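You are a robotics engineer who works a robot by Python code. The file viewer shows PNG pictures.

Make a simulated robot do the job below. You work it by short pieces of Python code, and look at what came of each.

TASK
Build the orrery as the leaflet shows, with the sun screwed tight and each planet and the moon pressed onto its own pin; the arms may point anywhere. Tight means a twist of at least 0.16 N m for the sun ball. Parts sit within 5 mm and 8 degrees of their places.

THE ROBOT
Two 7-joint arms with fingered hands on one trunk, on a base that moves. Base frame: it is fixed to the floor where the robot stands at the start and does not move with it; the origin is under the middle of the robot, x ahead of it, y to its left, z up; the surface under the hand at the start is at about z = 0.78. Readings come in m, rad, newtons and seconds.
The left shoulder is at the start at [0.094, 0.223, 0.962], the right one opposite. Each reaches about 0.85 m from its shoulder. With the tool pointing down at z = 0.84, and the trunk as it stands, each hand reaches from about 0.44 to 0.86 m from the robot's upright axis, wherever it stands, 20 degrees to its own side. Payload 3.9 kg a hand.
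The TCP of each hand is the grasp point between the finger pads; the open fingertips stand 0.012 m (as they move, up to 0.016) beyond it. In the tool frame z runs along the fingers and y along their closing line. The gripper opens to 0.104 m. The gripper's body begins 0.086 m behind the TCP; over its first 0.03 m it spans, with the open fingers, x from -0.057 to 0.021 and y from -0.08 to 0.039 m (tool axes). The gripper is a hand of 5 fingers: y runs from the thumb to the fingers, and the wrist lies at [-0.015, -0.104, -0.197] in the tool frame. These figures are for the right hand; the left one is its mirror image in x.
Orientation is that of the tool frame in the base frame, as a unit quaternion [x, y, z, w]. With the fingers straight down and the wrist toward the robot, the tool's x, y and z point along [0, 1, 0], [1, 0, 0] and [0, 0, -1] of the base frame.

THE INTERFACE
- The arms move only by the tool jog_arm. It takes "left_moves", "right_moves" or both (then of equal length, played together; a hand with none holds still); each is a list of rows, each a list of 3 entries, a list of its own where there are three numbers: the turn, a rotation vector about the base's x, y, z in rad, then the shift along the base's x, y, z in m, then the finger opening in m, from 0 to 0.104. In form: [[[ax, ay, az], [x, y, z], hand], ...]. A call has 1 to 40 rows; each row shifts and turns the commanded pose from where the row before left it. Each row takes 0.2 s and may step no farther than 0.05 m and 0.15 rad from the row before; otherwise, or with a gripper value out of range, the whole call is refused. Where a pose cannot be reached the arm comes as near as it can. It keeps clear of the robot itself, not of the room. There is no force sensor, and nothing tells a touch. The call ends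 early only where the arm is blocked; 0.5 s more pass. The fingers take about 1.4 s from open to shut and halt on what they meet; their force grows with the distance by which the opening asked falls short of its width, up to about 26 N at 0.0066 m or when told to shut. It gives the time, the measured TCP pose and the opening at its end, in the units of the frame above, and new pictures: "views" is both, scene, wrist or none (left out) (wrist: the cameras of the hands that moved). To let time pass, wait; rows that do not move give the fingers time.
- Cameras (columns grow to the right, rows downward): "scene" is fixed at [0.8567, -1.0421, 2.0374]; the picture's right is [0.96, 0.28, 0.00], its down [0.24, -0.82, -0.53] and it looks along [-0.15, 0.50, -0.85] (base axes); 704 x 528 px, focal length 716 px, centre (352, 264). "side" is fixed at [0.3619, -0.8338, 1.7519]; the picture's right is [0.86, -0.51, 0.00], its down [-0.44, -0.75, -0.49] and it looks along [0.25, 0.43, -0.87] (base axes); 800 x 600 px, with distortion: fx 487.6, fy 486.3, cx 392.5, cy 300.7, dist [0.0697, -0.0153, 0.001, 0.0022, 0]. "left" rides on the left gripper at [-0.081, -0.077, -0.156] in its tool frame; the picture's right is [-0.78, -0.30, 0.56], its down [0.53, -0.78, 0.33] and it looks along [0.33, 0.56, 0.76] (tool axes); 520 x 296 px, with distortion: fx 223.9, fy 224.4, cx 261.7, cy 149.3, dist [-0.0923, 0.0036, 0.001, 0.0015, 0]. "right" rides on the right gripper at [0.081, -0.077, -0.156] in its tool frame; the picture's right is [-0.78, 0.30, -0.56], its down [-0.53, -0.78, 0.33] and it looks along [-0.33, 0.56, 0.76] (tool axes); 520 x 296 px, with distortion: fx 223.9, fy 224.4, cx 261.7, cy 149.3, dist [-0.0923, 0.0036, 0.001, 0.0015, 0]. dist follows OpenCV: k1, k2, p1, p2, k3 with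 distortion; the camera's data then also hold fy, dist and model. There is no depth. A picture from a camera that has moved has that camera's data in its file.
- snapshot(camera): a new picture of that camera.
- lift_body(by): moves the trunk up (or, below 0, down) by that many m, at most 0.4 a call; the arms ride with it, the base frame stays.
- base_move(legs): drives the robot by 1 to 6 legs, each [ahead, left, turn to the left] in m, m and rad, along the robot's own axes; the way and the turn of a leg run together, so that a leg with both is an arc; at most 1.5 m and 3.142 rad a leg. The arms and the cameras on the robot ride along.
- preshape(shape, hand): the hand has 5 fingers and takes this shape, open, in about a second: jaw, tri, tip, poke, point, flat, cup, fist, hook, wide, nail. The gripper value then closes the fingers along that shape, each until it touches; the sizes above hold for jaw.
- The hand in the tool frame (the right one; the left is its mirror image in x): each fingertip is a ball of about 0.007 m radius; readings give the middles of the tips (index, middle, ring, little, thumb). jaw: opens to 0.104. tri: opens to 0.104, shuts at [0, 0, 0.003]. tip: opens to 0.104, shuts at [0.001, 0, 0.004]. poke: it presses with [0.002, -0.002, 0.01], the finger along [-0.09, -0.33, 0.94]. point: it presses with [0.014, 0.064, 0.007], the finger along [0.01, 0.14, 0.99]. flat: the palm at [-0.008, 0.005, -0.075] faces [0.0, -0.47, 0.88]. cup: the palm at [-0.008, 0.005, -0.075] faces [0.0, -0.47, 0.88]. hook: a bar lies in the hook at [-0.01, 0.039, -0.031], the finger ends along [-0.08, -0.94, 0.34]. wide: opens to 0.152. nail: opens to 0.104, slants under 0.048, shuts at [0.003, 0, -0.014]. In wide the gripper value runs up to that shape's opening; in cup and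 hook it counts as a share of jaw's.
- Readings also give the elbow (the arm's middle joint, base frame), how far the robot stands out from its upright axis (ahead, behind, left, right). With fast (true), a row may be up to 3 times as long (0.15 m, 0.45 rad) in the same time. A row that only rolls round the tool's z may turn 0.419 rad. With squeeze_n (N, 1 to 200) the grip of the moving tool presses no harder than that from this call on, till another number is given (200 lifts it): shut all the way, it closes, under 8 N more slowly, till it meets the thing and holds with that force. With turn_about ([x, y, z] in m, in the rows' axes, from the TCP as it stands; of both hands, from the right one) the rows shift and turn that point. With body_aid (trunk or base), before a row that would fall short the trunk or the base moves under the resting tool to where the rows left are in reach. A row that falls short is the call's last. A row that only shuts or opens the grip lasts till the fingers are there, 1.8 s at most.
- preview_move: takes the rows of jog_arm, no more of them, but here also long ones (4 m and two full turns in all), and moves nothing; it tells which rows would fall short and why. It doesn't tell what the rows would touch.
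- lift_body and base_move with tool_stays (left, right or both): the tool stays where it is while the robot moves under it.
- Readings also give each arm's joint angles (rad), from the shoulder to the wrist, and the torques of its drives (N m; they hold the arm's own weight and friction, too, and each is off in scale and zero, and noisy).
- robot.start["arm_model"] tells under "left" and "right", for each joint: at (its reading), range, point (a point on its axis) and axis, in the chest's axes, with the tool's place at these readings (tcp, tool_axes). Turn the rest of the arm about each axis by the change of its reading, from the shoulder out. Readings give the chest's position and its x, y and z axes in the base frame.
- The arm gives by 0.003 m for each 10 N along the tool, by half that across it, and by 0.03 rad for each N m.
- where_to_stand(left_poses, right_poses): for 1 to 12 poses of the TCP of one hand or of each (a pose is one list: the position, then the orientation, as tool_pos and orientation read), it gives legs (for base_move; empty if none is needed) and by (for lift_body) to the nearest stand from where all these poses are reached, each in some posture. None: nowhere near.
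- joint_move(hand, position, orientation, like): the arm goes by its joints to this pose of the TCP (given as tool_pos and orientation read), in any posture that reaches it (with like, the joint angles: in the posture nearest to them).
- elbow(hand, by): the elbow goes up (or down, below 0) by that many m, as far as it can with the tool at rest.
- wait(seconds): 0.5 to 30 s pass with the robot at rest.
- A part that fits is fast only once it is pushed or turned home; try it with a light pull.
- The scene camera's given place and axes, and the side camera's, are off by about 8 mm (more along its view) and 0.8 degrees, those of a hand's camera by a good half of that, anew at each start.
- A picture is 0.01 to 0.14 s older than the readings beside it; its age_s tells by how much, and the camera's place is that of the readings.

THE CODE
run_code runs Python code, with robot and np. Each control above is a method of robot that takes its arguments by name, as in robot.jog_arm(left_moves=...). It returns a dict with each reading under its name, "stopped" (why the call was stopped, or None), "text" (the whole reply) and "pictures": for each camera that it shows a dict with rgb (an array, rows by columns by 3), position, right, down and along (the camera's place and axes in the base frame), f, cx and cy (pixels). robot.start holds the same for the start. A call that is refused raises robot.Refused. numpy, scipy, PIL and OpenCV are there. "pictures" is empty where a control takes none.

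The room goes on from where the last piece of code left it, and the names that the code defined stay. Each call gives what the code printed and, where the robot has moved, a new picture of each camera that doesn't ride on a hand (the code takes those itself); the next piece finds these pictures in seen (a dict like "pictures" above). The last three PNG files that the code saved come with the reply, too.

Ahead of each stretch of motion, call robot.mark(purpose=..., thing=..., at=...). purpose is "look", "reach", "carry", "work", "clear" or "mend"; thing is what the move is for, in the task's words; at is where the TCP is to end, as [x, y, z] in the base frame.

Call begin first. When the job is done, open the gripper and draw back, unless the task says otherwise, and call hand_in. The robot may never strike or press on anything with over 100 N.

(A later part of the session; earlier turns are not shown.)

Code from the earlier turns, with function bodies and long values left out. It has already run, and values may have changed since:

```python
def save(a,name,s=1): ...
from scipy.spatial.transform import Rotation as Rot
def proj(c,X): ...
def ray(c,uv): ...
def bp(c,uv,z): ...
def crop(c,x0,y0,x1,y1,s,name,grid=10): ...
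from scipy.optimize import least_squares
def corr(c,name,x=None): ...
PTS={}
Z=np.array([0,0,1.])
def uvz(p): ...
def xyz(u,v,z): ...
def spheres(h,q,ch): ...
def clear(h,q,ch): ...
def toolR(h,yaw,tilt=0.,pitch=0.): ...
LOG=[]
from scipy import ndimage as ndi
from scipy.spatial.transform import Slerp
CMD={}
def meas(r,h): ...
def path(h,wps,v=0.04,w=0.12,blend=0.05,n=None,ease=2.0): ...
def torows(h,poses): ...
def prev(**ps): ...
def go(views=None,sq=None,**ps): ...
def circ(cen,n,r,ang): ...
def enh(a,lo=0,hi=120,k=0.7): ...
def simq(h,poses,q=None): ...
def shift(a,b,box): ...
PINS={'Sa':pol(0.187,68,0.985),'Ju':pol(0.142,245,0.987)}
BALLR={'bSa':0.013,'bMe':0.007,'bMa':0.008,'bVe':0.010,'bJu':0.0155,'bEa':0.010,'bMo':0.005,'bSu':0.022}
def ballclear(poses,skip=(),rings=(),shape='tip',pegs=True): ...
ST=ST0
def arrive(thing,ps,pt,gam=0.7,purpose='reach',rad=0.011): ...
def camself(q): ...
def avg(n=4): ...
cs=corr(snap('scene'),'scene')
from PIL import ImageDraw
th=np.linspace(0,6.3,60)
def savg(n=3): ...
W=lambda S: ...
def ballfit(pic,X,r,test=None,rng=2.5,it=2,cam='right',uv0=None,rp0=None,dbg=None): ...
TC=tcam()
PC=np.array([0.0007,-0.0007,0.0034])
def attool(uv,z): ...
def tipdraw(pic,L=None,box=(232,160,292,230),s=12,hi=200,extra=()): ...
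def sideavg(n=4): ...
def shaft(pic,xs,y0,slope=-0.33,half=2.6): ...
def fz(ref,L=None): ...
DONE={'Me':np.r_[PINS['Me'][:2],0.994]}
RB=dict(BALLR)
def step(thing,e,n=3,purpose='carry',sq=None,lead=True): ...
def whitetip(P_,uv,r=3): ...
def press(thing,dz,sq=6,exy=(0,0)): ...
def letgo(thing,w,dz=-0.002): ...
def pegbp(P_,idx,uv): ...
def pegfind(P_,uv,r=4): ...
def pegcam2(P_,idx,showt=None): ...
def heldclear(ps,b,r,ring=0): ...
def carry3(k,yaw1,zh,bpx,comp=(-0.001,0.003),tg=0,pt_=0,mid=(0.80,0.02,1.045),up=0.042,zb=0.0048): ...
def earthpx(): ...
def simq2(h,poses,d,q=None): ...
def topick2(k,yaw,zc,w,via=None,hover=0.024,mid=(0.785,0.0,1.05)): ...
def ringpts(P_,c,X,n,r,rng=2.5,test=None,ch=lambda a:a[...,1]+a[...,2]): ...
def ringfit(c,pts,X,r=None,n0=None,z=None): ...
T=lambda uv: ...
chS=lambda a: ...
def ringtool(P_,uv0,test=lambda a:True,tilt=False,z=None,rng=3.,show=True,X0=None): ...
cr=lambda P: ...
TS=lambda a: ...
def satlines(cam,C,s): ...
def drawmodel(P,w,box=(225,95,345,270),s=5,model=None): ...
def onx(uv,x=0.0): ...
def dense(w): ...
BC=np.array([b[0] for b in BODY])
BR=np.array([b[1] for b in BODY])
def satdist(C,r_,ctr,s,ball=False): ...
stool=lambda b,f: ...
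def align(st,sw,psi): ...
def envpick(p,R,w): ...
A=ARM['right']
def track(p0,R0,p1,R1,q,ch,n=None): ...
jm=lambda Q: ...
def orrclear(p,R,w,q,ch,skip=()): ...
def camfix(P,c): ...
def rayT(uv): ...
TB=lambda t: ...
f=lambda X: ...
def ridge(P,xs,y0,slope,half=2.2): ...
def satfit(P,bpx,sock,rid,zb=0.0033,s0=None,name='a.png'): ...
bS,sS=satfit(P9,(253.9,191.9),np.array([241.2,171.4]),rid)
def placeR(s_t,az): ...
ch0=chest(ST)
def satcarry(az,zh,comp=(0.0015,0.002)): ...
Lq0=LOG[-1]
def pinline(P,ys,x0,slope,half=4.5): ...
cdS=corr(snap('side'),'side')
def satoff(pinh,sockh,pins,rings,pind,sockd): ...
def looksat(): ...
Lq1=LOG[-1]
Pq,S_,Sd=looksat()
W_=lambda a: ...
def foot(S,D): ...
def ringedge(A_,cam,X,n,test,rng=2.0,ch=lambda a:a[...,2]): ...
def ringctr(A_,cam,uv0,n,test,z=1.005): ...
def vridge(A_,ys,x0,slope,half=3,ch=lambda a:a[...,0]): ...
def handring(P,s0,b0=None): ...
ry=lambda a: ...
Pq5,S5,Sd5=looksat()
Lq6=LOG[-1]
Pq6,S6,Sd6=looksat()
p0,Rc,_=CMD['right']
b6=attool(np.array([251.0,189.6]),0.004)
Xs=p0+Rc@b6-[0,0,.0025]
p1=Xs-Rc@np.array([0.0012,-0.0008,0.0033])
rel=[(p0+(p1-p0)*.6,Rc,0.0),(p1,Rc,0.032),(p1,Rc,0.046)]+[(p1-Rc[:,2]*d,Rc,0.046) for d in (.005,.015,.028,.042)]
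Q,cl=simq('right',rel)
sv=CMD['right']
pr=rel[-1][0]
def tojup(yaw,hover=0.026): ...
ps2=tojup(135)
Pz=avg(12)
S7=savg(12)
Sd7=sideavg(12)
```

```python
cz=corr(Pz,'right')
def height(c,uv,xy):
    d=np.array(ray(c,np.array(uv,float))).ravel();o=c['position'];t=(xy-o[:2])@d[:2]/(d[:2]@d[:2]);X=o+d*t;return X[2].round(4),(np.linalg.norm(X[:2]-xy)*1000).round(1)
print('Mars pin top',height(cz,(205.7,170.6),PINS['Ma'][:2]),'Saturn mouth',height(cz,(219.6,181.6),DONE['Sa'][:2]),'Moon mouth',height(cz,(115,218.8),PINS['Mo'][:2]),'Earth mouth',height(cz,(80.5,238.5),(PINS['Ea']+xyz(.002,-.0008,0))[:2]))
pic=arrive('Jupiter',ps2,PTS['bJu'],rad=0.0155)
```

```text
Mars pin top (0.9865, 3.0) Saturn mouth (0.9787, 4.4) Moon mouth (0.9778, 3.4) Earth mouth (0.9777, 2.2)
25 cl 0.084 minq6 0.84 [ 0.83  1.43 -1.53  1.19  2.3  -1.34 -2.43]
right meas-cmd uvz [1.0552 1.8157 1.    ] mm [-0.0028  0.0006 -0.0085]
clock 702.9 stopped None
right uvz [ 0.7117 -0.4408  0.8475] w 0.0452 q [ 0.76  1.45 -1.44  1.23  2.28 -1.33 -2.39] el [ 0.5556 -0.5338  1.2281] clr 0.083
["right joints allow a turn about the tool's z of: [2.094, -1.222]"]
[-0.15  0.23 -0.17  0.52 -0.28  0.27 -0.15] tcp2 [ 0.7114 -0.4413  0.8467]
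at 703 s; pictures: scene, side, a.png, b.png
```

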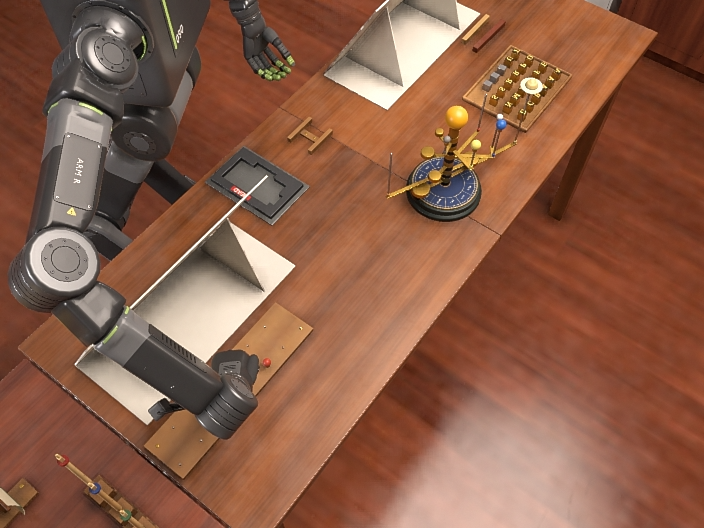

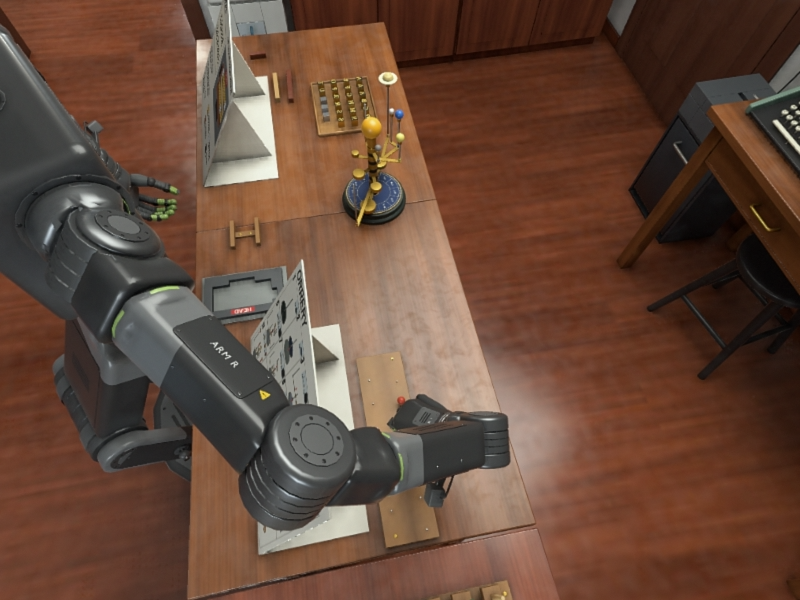

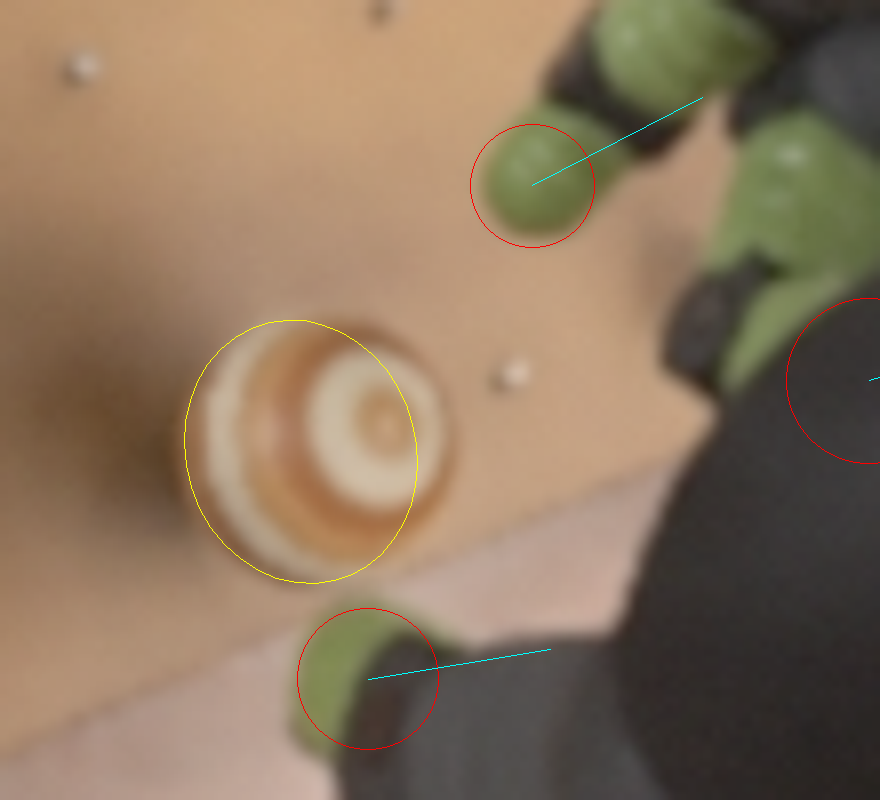

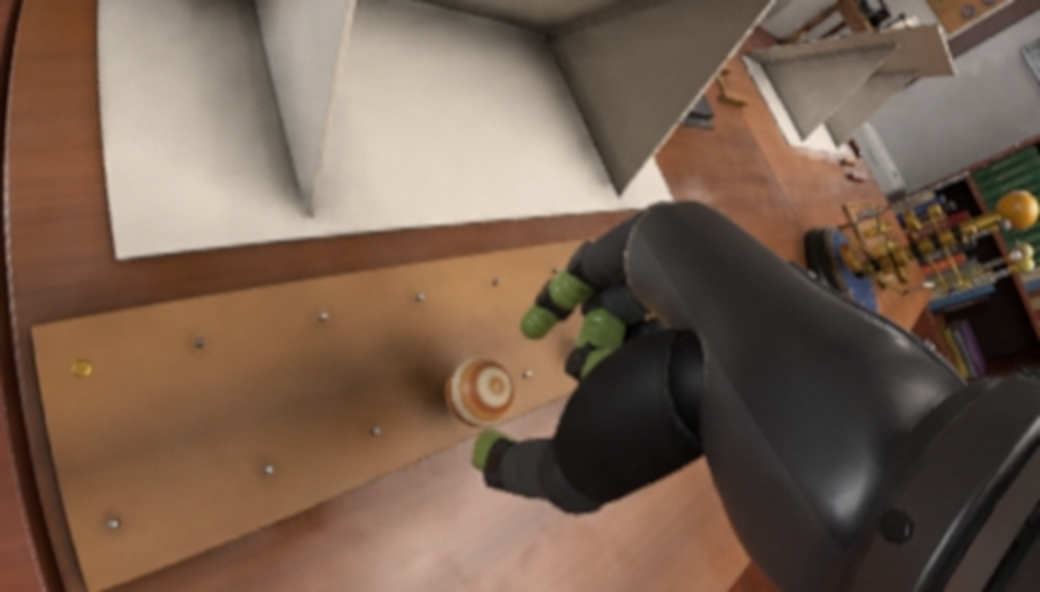

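```python
P_=avg(10);c=corr(P_,'right');o=ballfit(P_,PTS['bJu'],0.0155,uv0=(240,196),rng=2.5);print(o['uv'],o['n'],o['al']*224)
pc=pegcam2(P_,[2,3,4,6,7]);print(pc,c['position'][2])
c2=dict(c);c2['position']=c['position']+xyz(*pc[1]/1000)
for r_ in (0.015,0.0155,0.016): print(r_,uvz(c2['position']+o['d']*r_/np.sin(o['al'])),uvz(bp(c2,o['uv'],0.7985+r_)))
im=crop(enh(P_['rgb'].astype(float),0,220),216,172,264,220,16,None,grid=5);d=ImageDraw.Draw(im);T=lambda uv:[tuple(x) for x in (np.atleast_2d(uv)-[216,172]+.5)*16]
d.line(T(proj(c,circ(o['o']+o['d']*0.2*np.cos(o['al']),o['d'],0.2*np.sin(o['al']),th))),fill=(0,255,0));im.save('a.png')
```

```text
[240.4511 196.0485] 30 14.510692074669032
(array([ 0.7101, -0.5486,  0.9984]), array([-0.2,  0.5, -0.5]), array([-0.1,  0.1,  0.4, -0.1, -0.1,  0.3,  0.3,  0.2, -0.2, -0.7])) 0.9989085580224745
0.015 [ 0.7108 -0.4309  0.7988] [ 0.7108 -0.4396  0.8135]
0.0155 [ 0.7108 -0.427   0.7922] [ 0.7108 -0.4399  0.814 ]
0.016 [ 0.7109 -0.4231  0.7855] [ 0.7108 -0.4401  0.8145]
at 703 s; pictures: a.png
```

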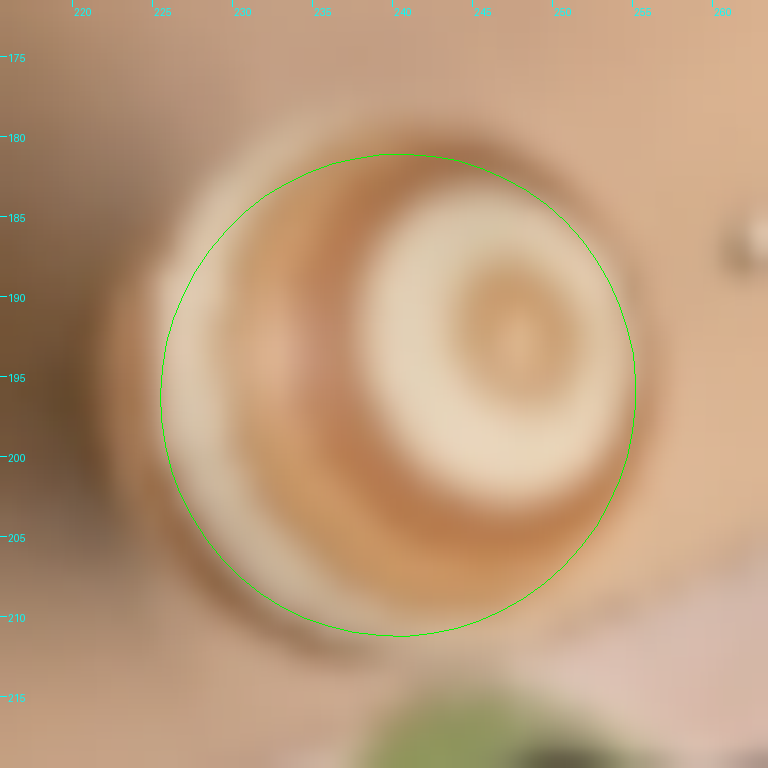

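```python
uvJ=np.array([239.25,196.0]);RB['bJu']=0.016
X=bp(c2,uvJ,0.8143);print(uvz(X),'pole px',proj(c2,X+[0,0,.016]))
im=crop(enh(P_['rgb'].astype(float),0,220),216,172,264,220,16,None,grid=5);d=ImageDraw.Draw(im);dv=X-c2['position']
d.line(T(proj(c2,circ(X,dv/np.linalg.norm(dv),0.016,th))),fill=(0,255,0));im.save('a.png')
print('dz',pc[0][2]-(0.9557+0.016),meas(ST,'right')[0][2]-(0.803+.016), attool(uvJ,0.0048+0.027)*1000)
```

```text
[ 0.7103 -0.4412  0.8143] pole px [[247.9379 192.7387]]
dz 0.02666902137425131 0.02849999999999997 [ 0.0185  0.7803 31.8   ]
at 703 s; pictures: a.png
```

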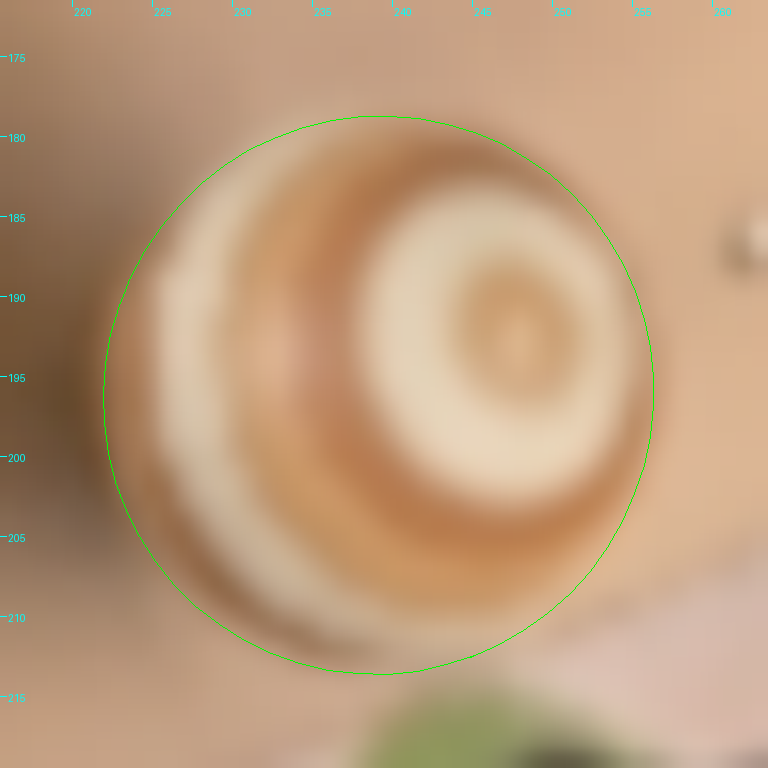

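```python
GJ=np.array([0.0003,-0.0008,0.0033]);print(proj(TC,GJ))
def down2(thing,X,c2,w,extra=0.0005):
    p0,Rc,_=CMD['right'];b=TC['position']+np.linalg.norm(X-c2['position'])*rayT(proj(c2,X)[0]);e=Rc@(b-GJ)-[0,0,extra];print('b',b*1000,'e',uvz(e)*1000);p1=p0+e
    robot.mark(purpose='reach',thing=thing,at=p1.tolist())
    r=go(right=[(p0+e*[.7,.7,.35],Rc,w+.003),(p0+e*[1,1,.8],Rc,w),(p1,Rc,w)]);P_=avg(10);print(ST['right_fingertips'][0],ST['right_fingertips'][4],'cam z',corr(P_,'right')['position'][2].round(4));return P_
def balldraw(P,b,r,box=(226,158,290,226),s=13,n=np.array([0,0,1.])):
    dv=b-TC['position'];pole=proj(TC,b-n*r)[0]
    return tipdraw(P,LOG[-1],box=box,s=s,hi=220,extra=[(proj(TC,circ(b,dv/np.linalg.norm(dv),r,th)),(0,255,0)),(np.array([pole-[1,0],pole+[1,0]]),(0,0,255)),(np.array([pole-[0,1],pole+[0,1]]),(0,0,255))])
P_=down2('Jupiter',X,c2,0.043);print(pegcam2(P_,[2,3,4,6,7]));save(balldraw(P_,GJ,0.016),'a.png')
```

```text
[[254.7249 191.4204]]
b [ 0.2846  0.512  31.1565] e [ -0.9168   0.9386 -28.3565]
right meas-cmd uvz [ 1.2449  1.9957 -2.2435] mm [-0.0028  0.0006 -0.0085]
clock 704.0 stopped None
right uvz [ 0.711  -0.4397  0.8159] w 0.0426 q [ 0.74  1.37 -1.49  1.13  2.31 -1.29 -2.45] el [ 0.5684 -0.5211  1.214 ] clr 0.069
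["right joints allow a turn about the tool's z of: [0.873, -1.222]"]
[-0.0002, 0.0274, 0.0042] [0.0008, -0.0288, 0.0028] cam z 0.9688
(array([ 0.7089, -0.5477,  0.9685]), array([ 2.5, -1.2, -0.3]), array([ 0. ,  0. ,  0. ,  0.1, -0.1,  0.1,  1.3,  0.2, -0.2, -1.4]))
at 704 s; pictures: scene, side, a.png
```

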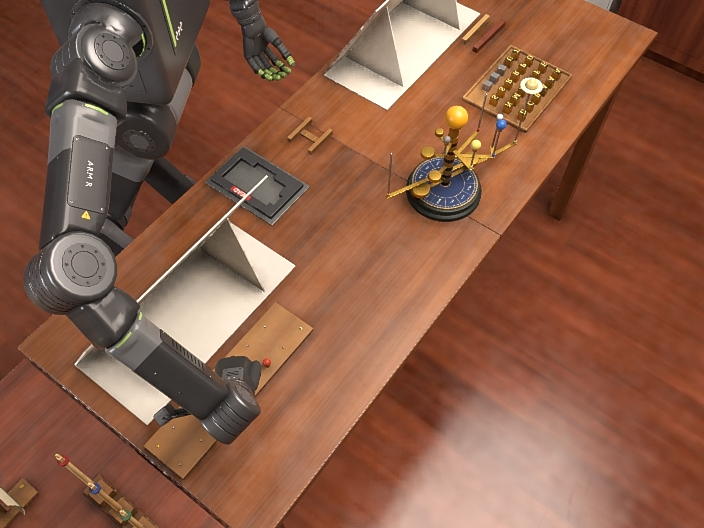

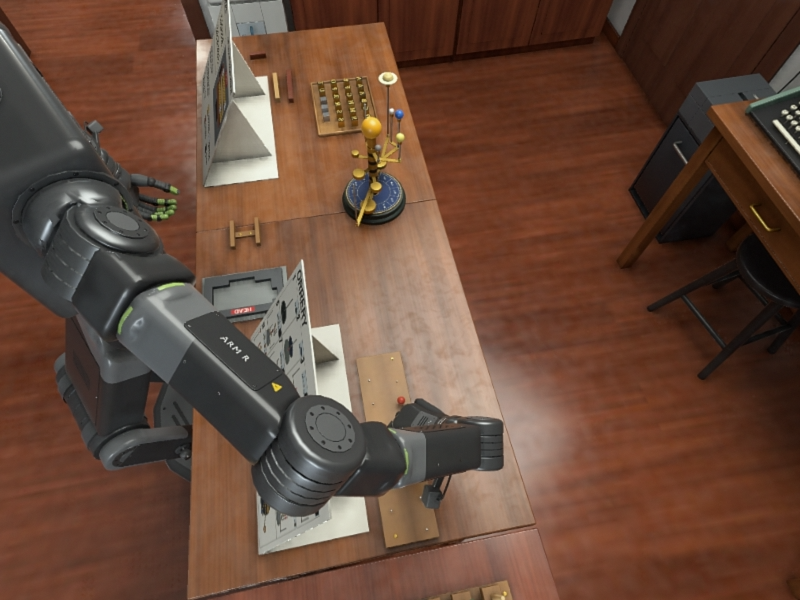

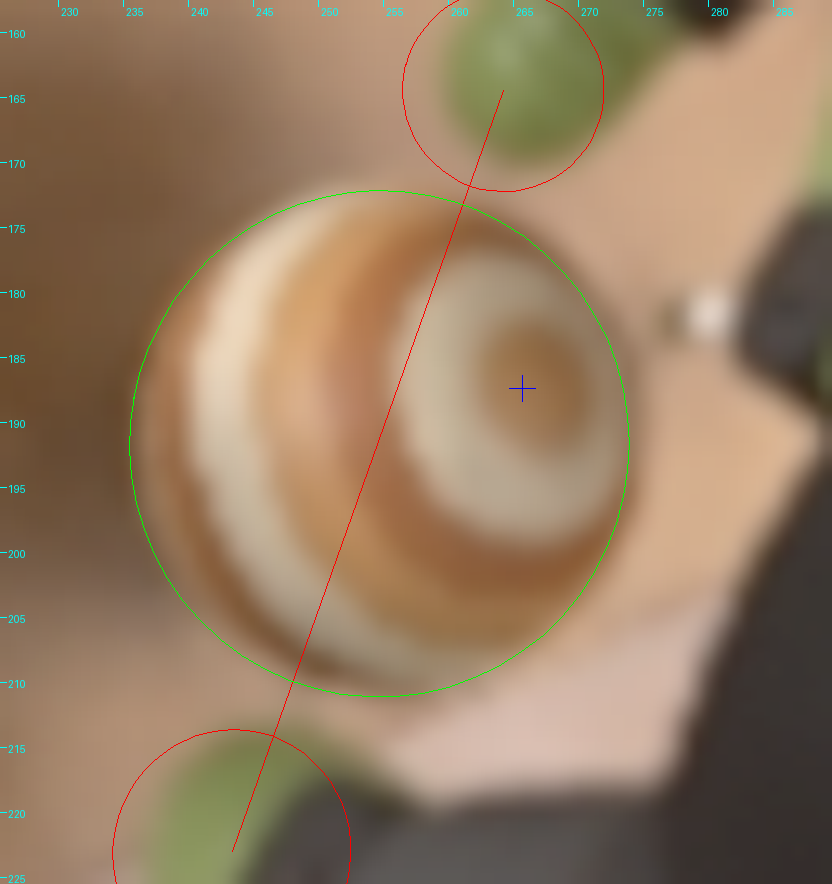

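```python
p0,Rc,w=CMD['right'];robot.mark(purpose='reach',thing='Jupiter',at=p0.tolist())
r=go(right=[(p0,Rc,0.0)],sq=2.5);Pa=avg(8);print(ST['right_fingertips'][0],ST['right_fingertips'][4]);print('shift on closing',shift(P_,Pa,(242,178,270,204)))
bJ=attool(np.array([255.6,191.3]),0.0015);A1=balldraw(Pa,bJ,0.016,s=11)
assert 0.022<ST['right_width']<0.032
robot.mark(purpose='carry',thing='Jupiter',at=(p0+[0,0,.019]).tolist())
r=go(right=[(p0+[0,0,.019*k],Rc,0.0) for k in (.06,.2,.45,.78,1)]);Pb=avg(10);print(ST['right_fingertips'][0],ST['right_fingertips'][4]);print('shift on lifting',shift(Pa,Pb,(242,178,270,204)))
save(np.hstack([A1,balldraw(Pb,bJ,0.016,s=11)]),'a.png');BALLR.pop('bJu',None)
```

```text
right meas-cmd uvz [ 1.4671  1.9703 -1.9435] mm [-0.0028  0.0006 -0.0085]
clock 705.3 stopped None
right uvz [ 0.7112 -0.4397  0.8162] w 0.027 q [ 0.74  1.37 -1.49  1.14  2.31 -1.28 -2.45] el [ 0.5663 -0.5195  1.2165] clr 0.069
["right joints allow a turn about the tool's z of: [0.873, -1.222]"]
[0.0, 0.0201, 0.0033] [0.0002, -0.0219, 0.003]
shift on closing [ 1.0012 -2.8754]
right meas-cmd uvz [ 0.3896  3.174  -1.1435] mm [-0.0028  0.0006 -0.0085]
clock 706.8 stopped None
right uvz [ 0.7101 -0.4385  0.836 ] w 0.0267 q [ 0.76  1.41 -1.47  1.19  2.29 -1.31 -2.41] el [ 0.5617 -0.5259  1.228 ] clr 0.078
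["right joints allow a turn about the tool's z of: [2.094, -1.222]"]
[0.0, 0.0201, 0.0033] [0.0002, -0.0219, 0.003]
shift on lifting [-0.1198 -0.1361]
at 707 s; pictures: scene, side, a.png
```

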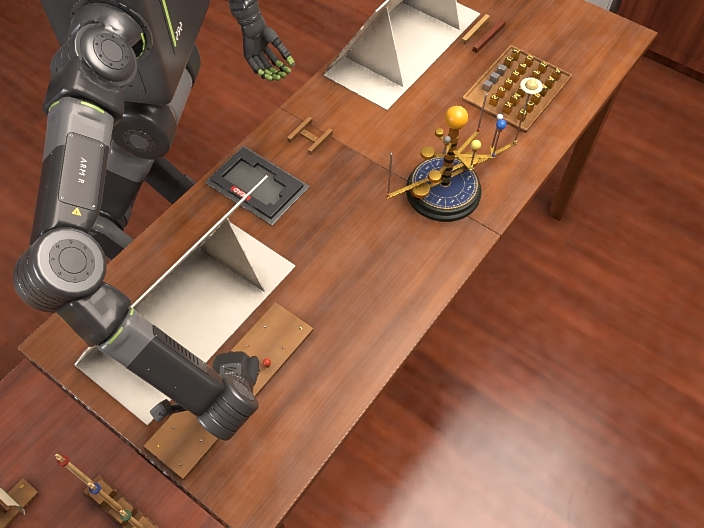

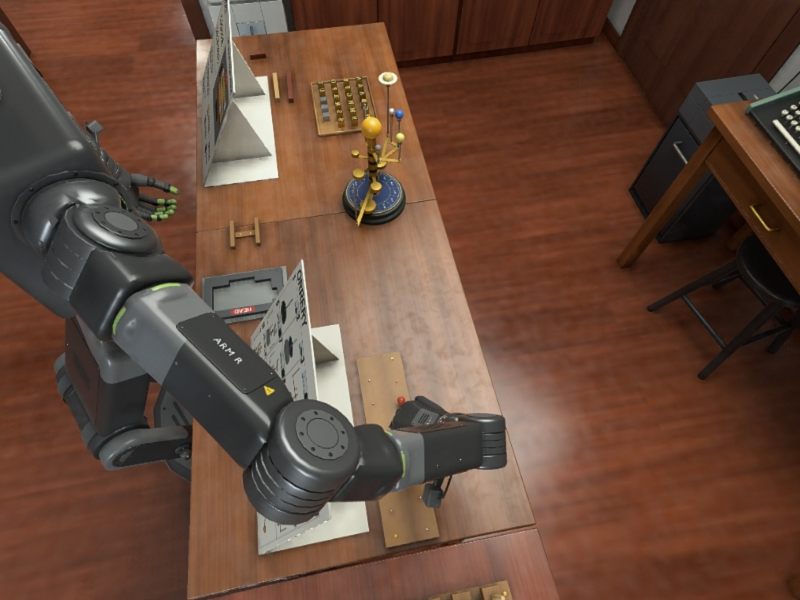

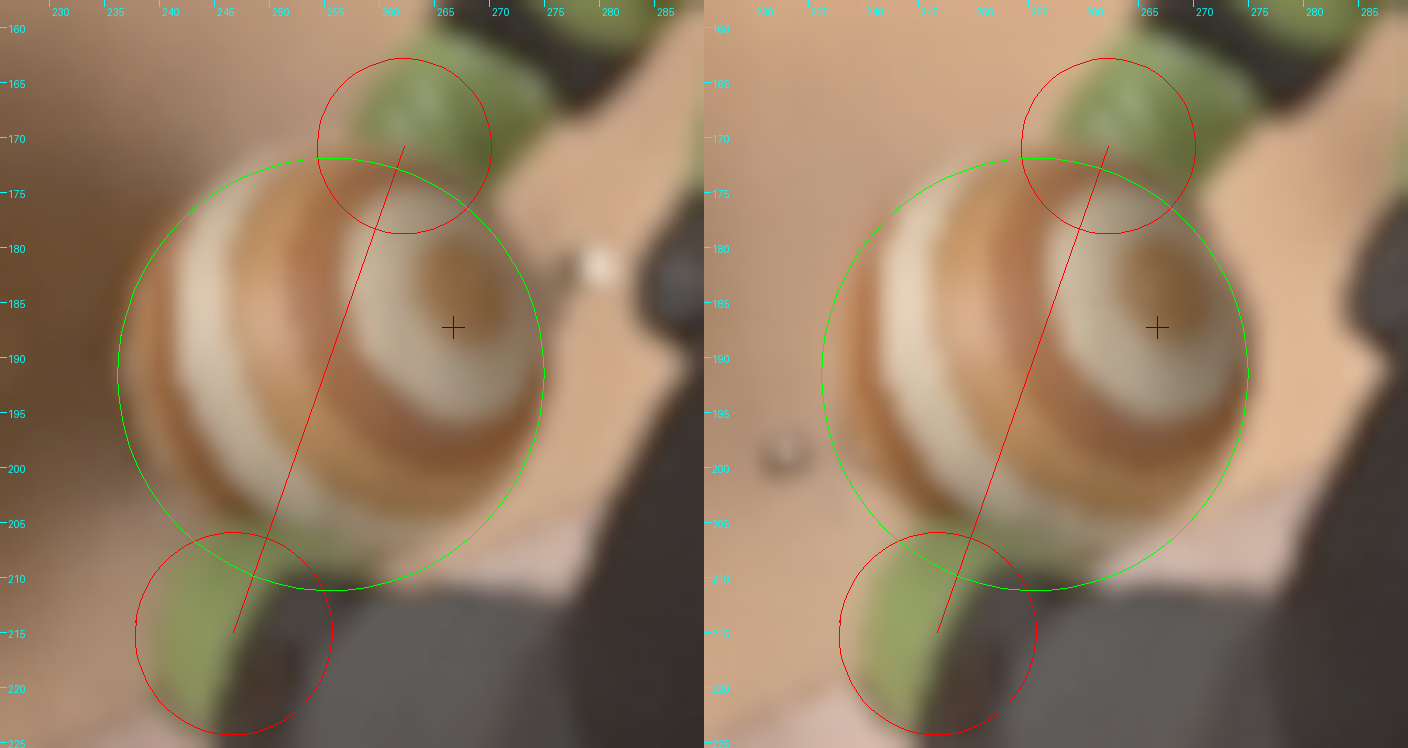

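```python
def jupfit(P,uv0,n0,zb=0.0015,r=0.016,mask=lambda x,y:(y<204)):
    a=P['rgb'].astype(float);s=(a[...,2]+3)/(a[...,0]+3);yy,xx=np.mgrid[160:225,215:285];b0=attool(np.array(uv0,float),zb)
    D=np.array(ray(TC,np.c_[xx.ravel(),yy.ravel()].astype(float)));D/=np.linalg.norm(D,axis=1)[:,None];o=TC['position']
    dd=np.linalg.norm(np.cross(D,b0-o),axis=1);m=(dd<r*0.86)&mask(xx.ravel(),yy.ravel());D=D[m];v=s[yy.ravel()[m],xx.ravel()[m]];px=np.c_[xx.ravel()[m]-uv0[0],yy.ravel()[m]-uv0[1]]/20
    kn=np.linspace(0,130,34)
    def f(x):
        b=attool(np.array(uv0)+x[2:4],zb);n=np.array([x[0],x[1],1]);n/=np.linalg.norm(n);t=D@(b-o);h=np.sqrt(np.maximum(r*r-(np.sum((b-o)**2)-t*t),1e-8));N=(o+D*(t-h)[:,None]-b)/r
        la=np.degrees(np.arccos(np.clip(-N@n,-1,1)));B=np.exp(-.5*((la[:,None]-kn)/3.5)**2);M=np.c_[B,px,px**2,px[:,0]*px[:,1]]
        return np.r_[(M@np.linalg.solve(M.T@M+1e-4*np.eye(M.shape[1]),M.T@v)-v)/0.03,x[2:4]/0.05]
    s_=least_squares(f,[n0[0],n0[1],0,0],x_scale=[.01,.01,.2,.2],loss='soft_l1');n=np.array([*s_.x[:2],1]);n/=np.linalg.norm(n)
    print('tilt deg',np.degrees(s_.x[:2]).round(1),'duv',s_.x[2:].round(2),np.std(s_.fun).round(2));return n
def outline(P,uv0,r,zb,test):
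    a=ndi.gaussian_filter(P['rgb'].astype(float),(.5,.5,0));b=attool(np.array(uv0,float),zb);dv=b-TC['position'];E=proj(TC,circ(b,dv/np.linalg.norm(dv),r,np.linspace(0,2*np.pi,72,endpoint=False)));N=[];dd=[]
    for q_ in E:
        d=(q_-uv0)/np.linalg.norm(q_-uv0);ang=np.degrees(np.arctan2(d[1],d[0]))%360
        if not test(ang): continue
        s=np.linspace(-1.6,1.6,65);v=np.array([ndi.map_coordinates(a[...,k],[q_[1]+s*d[1],q_[0]+s*d[0]],order=3) for k in range(3)]);g_=np.linalg.norm(np.gradient(v,axis=1),axis=0);i=g_.argmax()
        if 0<i<64: N.append(d);dd.append(s[i])
    N=np.array(N);dd=np.array(dd);s_=least_squares(lambda x:np.r_[N@x[:2]+x[2]-dd,x[2]],[0,0,0],loss='cauchy',f_scale=.25);print('outline',(uv0+s_.x[:2]).round(2),s_.x[2].round(2),len(dd));return uv0+s_.x[:2]
Pb=avg(20);TJ=lambda t:t<65 or 135<t<262 or t>315
u0=outline(P_,np.array([255.6,191.3]),0.016,0.0015,lambda t:True);jupfit(P_,u0,(0,0),mask=lambda x,y:y<215)
uJ=outline(Pb,np.array([255.9,189.9]),0.016,0.0015,TJ);nJ=jupfit(Pb,uJ,(0,-.12));bJ=attool(uJ,0.0015);print(bJ*1000)
dv=bJ-TC['position'];im=balldraw(Pb,bJ,0.016,n=nJ);save(im,'a.png')
```

```text
outline [255.66 190.99] 0.01 63
tilt deg [ 1.9 -0.1] duv [0.02 0.01] 0.76
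outline [256.5  189.65] -0.43 36
tilt deg [-0.2 -5.5] duv [-0.01 -0.01] 0.84
[0.1684 0.5445 1.5   ]
at 707 s; pictures: a.png
```

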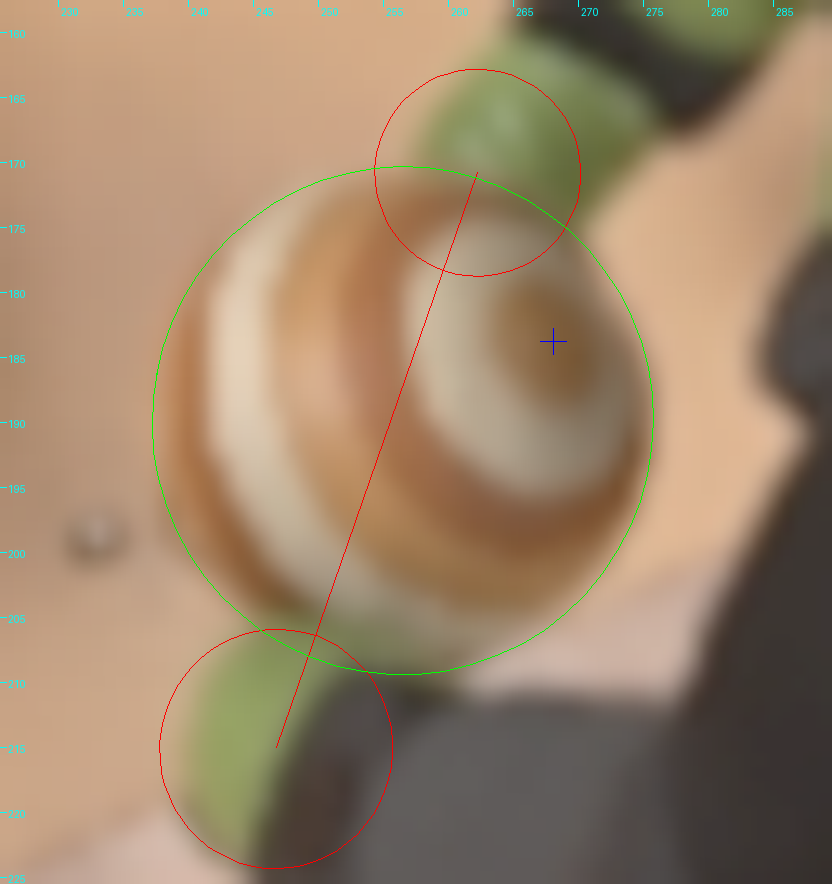

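```python
sJ=np.array([-0.02,-0.102,1]);sJ/=np.linalg.norm(sJ)
def uprightR(s_t,yaw):
    return toolR('right',yaw,0,0)@align(s_t,np.array([0,0,1.]),0)
def vis(cam,X,p,R,w,q):
    C,r_=dense(w);C=p+np.vstack([C,BC])@R.T;r_=np.r_[r_,BR];C2,r2=spheres('right',q,ch0);C=np.vstack([C,C2]);r_=np.r_[r_,r2]
    d=cam['position']-X;d/=np.linalg.norm(d);t=np.maximum((C-X)@d,0);return (np.linalg.norm(C-X-t[:,None]*d,axis=1)-r_).min()
def carry4(k,s_t,b,yaw,zc,comp=(0.0008,0.0025),mids=None,up=0.04,show=True):
    p0,R0,_=CMD['right'];R1=uprightR(s_t,yaw);pe=np.r_[PINS[k][:2],zc]-R1@b-xyz(*comp,0);sl=Slerp([0,1],Rot.from_matrix([R0,R1]));f=lambda a:sl(a).as_matrix()
    wp=[(p0+[0,0,.03],None,None)]+[(xyz(*m),f(a),None) for m,a in mids]+[(pe+[0,0,up],R1,None),(pe,None,None)]
    ps=path('right',wp,v=0.036,w=0.115,blend=0.045,ease=3);Q,cl=simq('right',ps);w=2*RB['b'+k]-.005
    oc=min(orrclear(p,R,w,q,ch0,skip=('table',)) for (p,R,_),q in zip(ps,Q));Xp=np.r_[PINS[k][:2],0.9867];pl=np.r_[pe[:2],0.9867+RB['b'+k]];ql,_=A.ik(pl,R1,ch0,Q[-1])
    print(yaw,len(ps),'cl',cl.min().round(3),clear('right',ql,ch0).round(3),'oc',np.round(oc[0],3),oc[1],'low',orrclear(pl,R1,w+.02,ql,ch0,skip=('p'+k,)),'held',heldclear(ps,b,RB['b'+k]).min().round(3),'q6',np.abs(Q[:,5]).min().round(2),'cam',min(camself(q) for q in Q).round(3),'jm',jm(Q).round(2),Q[-1].round(2),'vis',round(vis(cs,Xp,pe,R1,w,Q[-1]),3),round(vis(cdS,Xp,pe,R1,w,Q[-1]),3),ballclear(ps)[0])
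    return ps
for yaw in (20,35,50,65,80,95): ps=carry4('Ju',sJ,bJ,yaw,0.9867+0.0235+0.014,mids=[((0.745,-0.31,0.93),.15),((0.745,-0.09,1.05),.62)])
```

```text
20 23 cl 0.084 0.088 oc 0.031 pJu low (0.07542040685342491, 'Me') held 0.094 q6 0.78 cam 0.082 jm 0.29 [ 1.21  0.56 -1.4   2.09  0.54 -1.68  1.53] vis 0.007 -0.01 0.051
35 22 cl 0.082 0.094 oc 0.032 pJu low (0.07086858134270835, 'Me') held 0.094 q6 0.83 cam 0.08 jm 0.34 [ 1.22  0.67 -1.4   2.11  0.6  -1.44  1.31] vis 0.01 -0.013 0.0505
50 20 cl 0.084 0.102 oc 0.032 pJu low (0.06889207994704613, 'Me') held 0.094 q6 0.87 cam 0.078 jm 0.39 [ 1.24  0.76 -1.41  2.1   0.72 -1.19  1.04] vis 0.009 -0.024 0.051
65 20 cl 0.084 0.11 oc 0.032 pJu low (0.06980716693892336, 'Me') held 0.094 q6 0.88 cam 0.077 jm 0.46 [ 1.27  0.82 -1.43  2.04  0.92 -0.97  0.7 ] vis 0.015 -0.037 0.0508
80 20 cl 0.084 0.117 oc 0.032 pJu low (0.06974948860219479, 'Me') held 0.094 q6 0.83 cam 0.075 jm 0.55 [ 1.3   0.84 -1.44  1.95  1.22 -0.83  0.26] vis 0.011 -0.041 0.0508
95 20 cl 0.084 0.117 oc 0.032 pJu low (0.06774275141333638, 'Me') held 0.094 q6 0.84 cam 0.072 jm 0.58 [ 1.3   0.81 -1.42  1.83  1.56 -0.84 -0.23] vis -0.008 -0.019 0.0508
at 707 s; pictures: none, as the robot has not moved
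```

```python
ps=carry4('Ju',sJ,bJ,62,0.9867+0.0235+0.015,mids=[((0.74,-0.31,0.925),.3),((0.735,-0.09,1.05),.75)])
rp=robot.preview_move(right_moves=torows('right',ps));print(rp['text'][:200]);assert 'every row is in reach' in rp['text']
robot.mark(purpose='carry',thing='Jupiter',at=ps[-1][0].tolist())
r=go(right=ps,sq=2.5);Lj0=LOG[-1]
def lookball(k,b,r_,n,sb=(14,26,16,14)):
    P=avg(14);S=savg(16);D=sideavg(10);uv=proj(cs,np.r_[PINS[k][:2],0.9867])[0];x,y=int(round(uv[0])),int(round(uv[1]))
    save(balldraw(P,b,r_,box=(205,162,285,222),s=13,n=n),'a.png');save(np.array(crop(enh(S,10,235),x-sb[0],y-sb[1],x+sb[2],y+sb[3],24,None,grid=2)),'b.png');return P,S,D
Pj,Sj,Dj=lookball('Ju',bJ,0.016,sJ,sb=(16,30,18,14));save(Pj['rgb'],'c.png',2)
```

```text
62 20 cl 0.084 0.102 oc 0.033 pJu low (0.06939319609941236, 'Me') held 0.094 q6 0.84 cam 0.085 jm 0.42 [ 1.23  0.8  -1.38  2.05  0.87 -1.03  0.76] vis 0.014 -0.032 0.0508
every row is in reach
right fingertips at the last pose, as now bent (base frame): [[0.684, -0.16, 1.023], [0.669, -0.186, 1.075], [0.677, -0.202, 1.082], [0.683, -0.211, 1.088], [0.652, -0.188, 1.02]
right meas-cmd uvz [-0.251   2.6018 -0.2334] mm [-0.0003  0.0075 -0.0053]
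clock 711.8 stopped None
right uvz [0.6874 0.0656 1.0264] w 0.0253 q [ 1.24  0.8  -1.37  2.06  0.88 -1.05  0.76] el [ 0.672  -0.3538  1.1932] clr 0.110
["right joints allow a turn about the tool's z of: [2.269, -3.491]"]
at 712 s; pictures: scene, side, a.png, b.png, c.png
```

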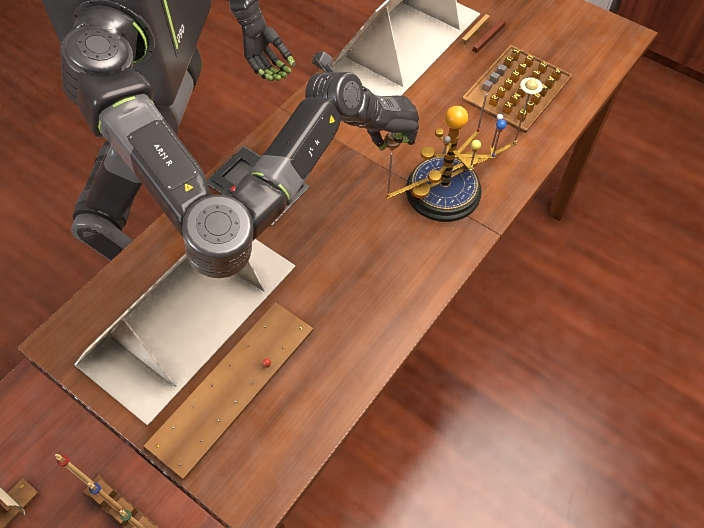

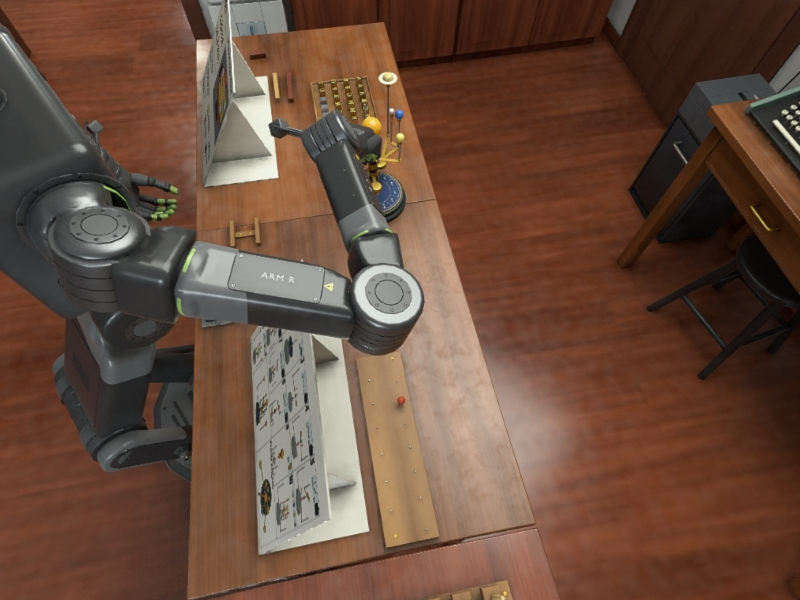

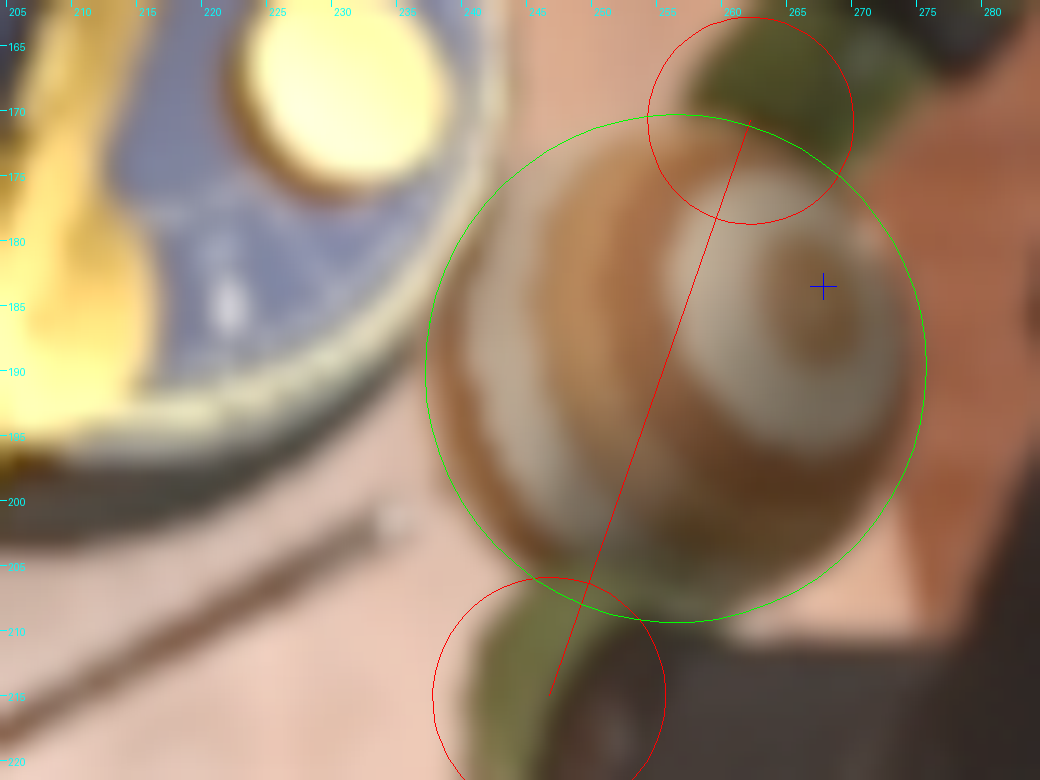

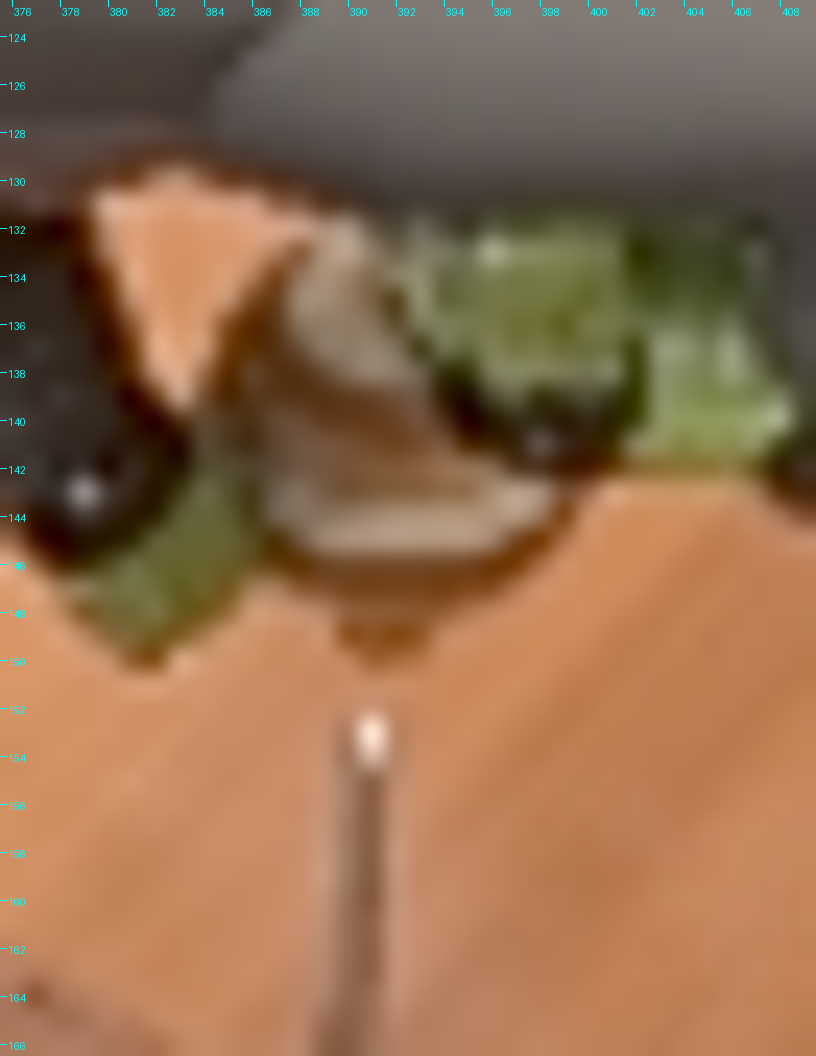

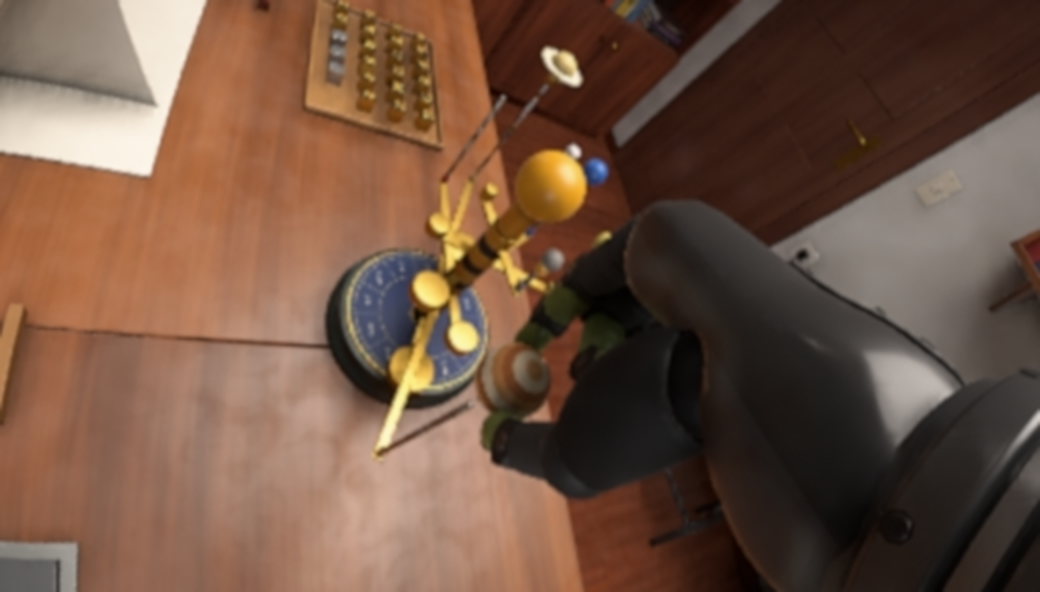

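```python
def mouthoff(k,mouth_t,pinh,line_h,pins,mouths,ez=None):
    R=CMD['right'][1];Xp=np.r_[PINS[k][:2],0.9867]
    def f(e):
        o=[]
        if pinh is not None: o.append((proj(TC,mouth_t-e@R)[0]-pinh)/0.4)
        if line_h is not None:
            E=proj(TC,np.array([mouth_t-(e+Z*h)@R for h in np.linspace(0,.08,41)]));o.append((np.interp(line_h[:,0],E[::-1,0],E[::-1,1])-line_h[:,1])/0.4/np.sqrt(len(line_h)))
        if pins is not None: o.append(((proj(cs,Xp+e)-proj(cs,Xp))[0]-(np.array(mouths)-pins))/[.15,.4])
        if ez is not None: o.append([(e[2]-ez)/0.001])
        return np.concatenate(o)
    s_=least_squares(f,[0,0,.01],x_scale=1e-3);C=np.linalg.pinv(s_.jac.T@s_.jac)
    print('e uvz',(uvz(s_.x)*1000).round(1),'res',s_.fun.round(1),'sd',(np.sqrt(np.diag(C))*1000).round(1));return s_.x
Pj=avg(20);Sj=savg(20)
uJ2=outline(Pj,np.array([256.2,190.0]),0.016,0.0015,TJ);print(shift(Pb,Pj,(244,178,270,202)));nJ2=jupfit(Pj,uJ2,(0,-.1));bJ2=attool(uJ2,0.002)
lh=shaft(Pj,np.arange(214,231,2.),213.2,slope=-0.585);print(lh.round(1),np.polyval(np.polyfit(*lh.T,1),234.6))
print(Sj[147:152,387:397,2].round(0));pr_=vridge(Sj,np.arange(156.,180),390.5,-.075);pfs=np.polyfit(pr_[:,1],pr_[:,0],1);print(pfs,np.polyval(pfs,153))
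e=mouthoff('Ju',bJ2+sJ*0.0235,np.array([234.8,201.2]),lh,np.array([np.polyval(pfs,153),153.0]),(391.5,148.5))
```

```text
outline [256.1 189.7] -0.36 41
[-0.8526  0.6688]
tilt deg [-0.5 -3.8] duv [0.   0.02] 0.7
[[214.  213.1]
 [216.  211.8]
 [218.  210.8]
 [220.  209.8]
 [222.  208.5]
 [224.  207.4]
 [226.  206.4]
 [228.  205.1]
 [230.  203.9]] 201.42480807974252
[[59. 31. 28. 21. 19. 20. 20. 16. 20. 21.]
 [81. 76. 66. 39. 35. 33. 30. 34. 51. 64.]
 [71. 69. 76. 22. 24. 16. 26. 65. 71. 66.]
 [66. 68. 69. 61. 33. 38. 48. 66. 63. 60.]
 [70. 67. 66. 72. 71. 71. 66. 62. 60. 61.]]
[ -0.081  403.4536] 391.0569129852262
e uvz [ 0.1  0.2 12.9] res [ 0.4  0.4 -0.4 -0.3 -0.3 -0.3 -0.2 -0.2 -0.2 -0.   0.1  0.1 -0.2] sd [0.3 0.3 0.7]
at 712 s; pictures: none, as the robot has not moved
```

```python
r=step('Jupiter',(0,0,-10.8),n=4);Lj1=LOG[-1];Pj1,Sj1,Dj1=lookball('Ju',bJ2,0.016,sJ,sb=(16,26,18,14))
print(shift(Pj,Pj1,(244,178,270,202)));print(Sj1[150:157,386:396,2].round(0))
```

```text
right meas-cmd uvz [ 1.2443  2.2955 -0.1334] mm [-0.0023  0.0076 -0.0054]
clock 712.9 stopped None
right uvz [0.6889 0.0653 1.0157] w 0.0253 q [ 1.22  0.79 -1.39  2.04  0.85 -1.02  0.77] el [ 0.6742 -0.3554  1.1919] clr 0.108
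["right joints allow a turn about the tool's z of: [2.269, -3.491]"]
[ 0.0037 -0.0244]
[[26. 13. 11. 25. 28. 32. 35. 36. 25. 22.]
 [43. 59. 30. 27. 17. 20. 22. 21. 16. 21.]
 [86. 83. 78. 70. 49. 49. 44. 33. 37. 54.]
 [76. 70. 76. 82. 33. 35. 28. 17. 67. 76.]
 [67. 68. 73. 81. 63. 35. 50. 54. 76. 68.]
 [70. 69. 72. 80. 70. 39. 79. 80. 71. 64.]
 [71. 70. 73. 82. 67. 40. 81. 76. 66. 60.]]
at 713 s; pictures: scene, side, a.png, b.png
```

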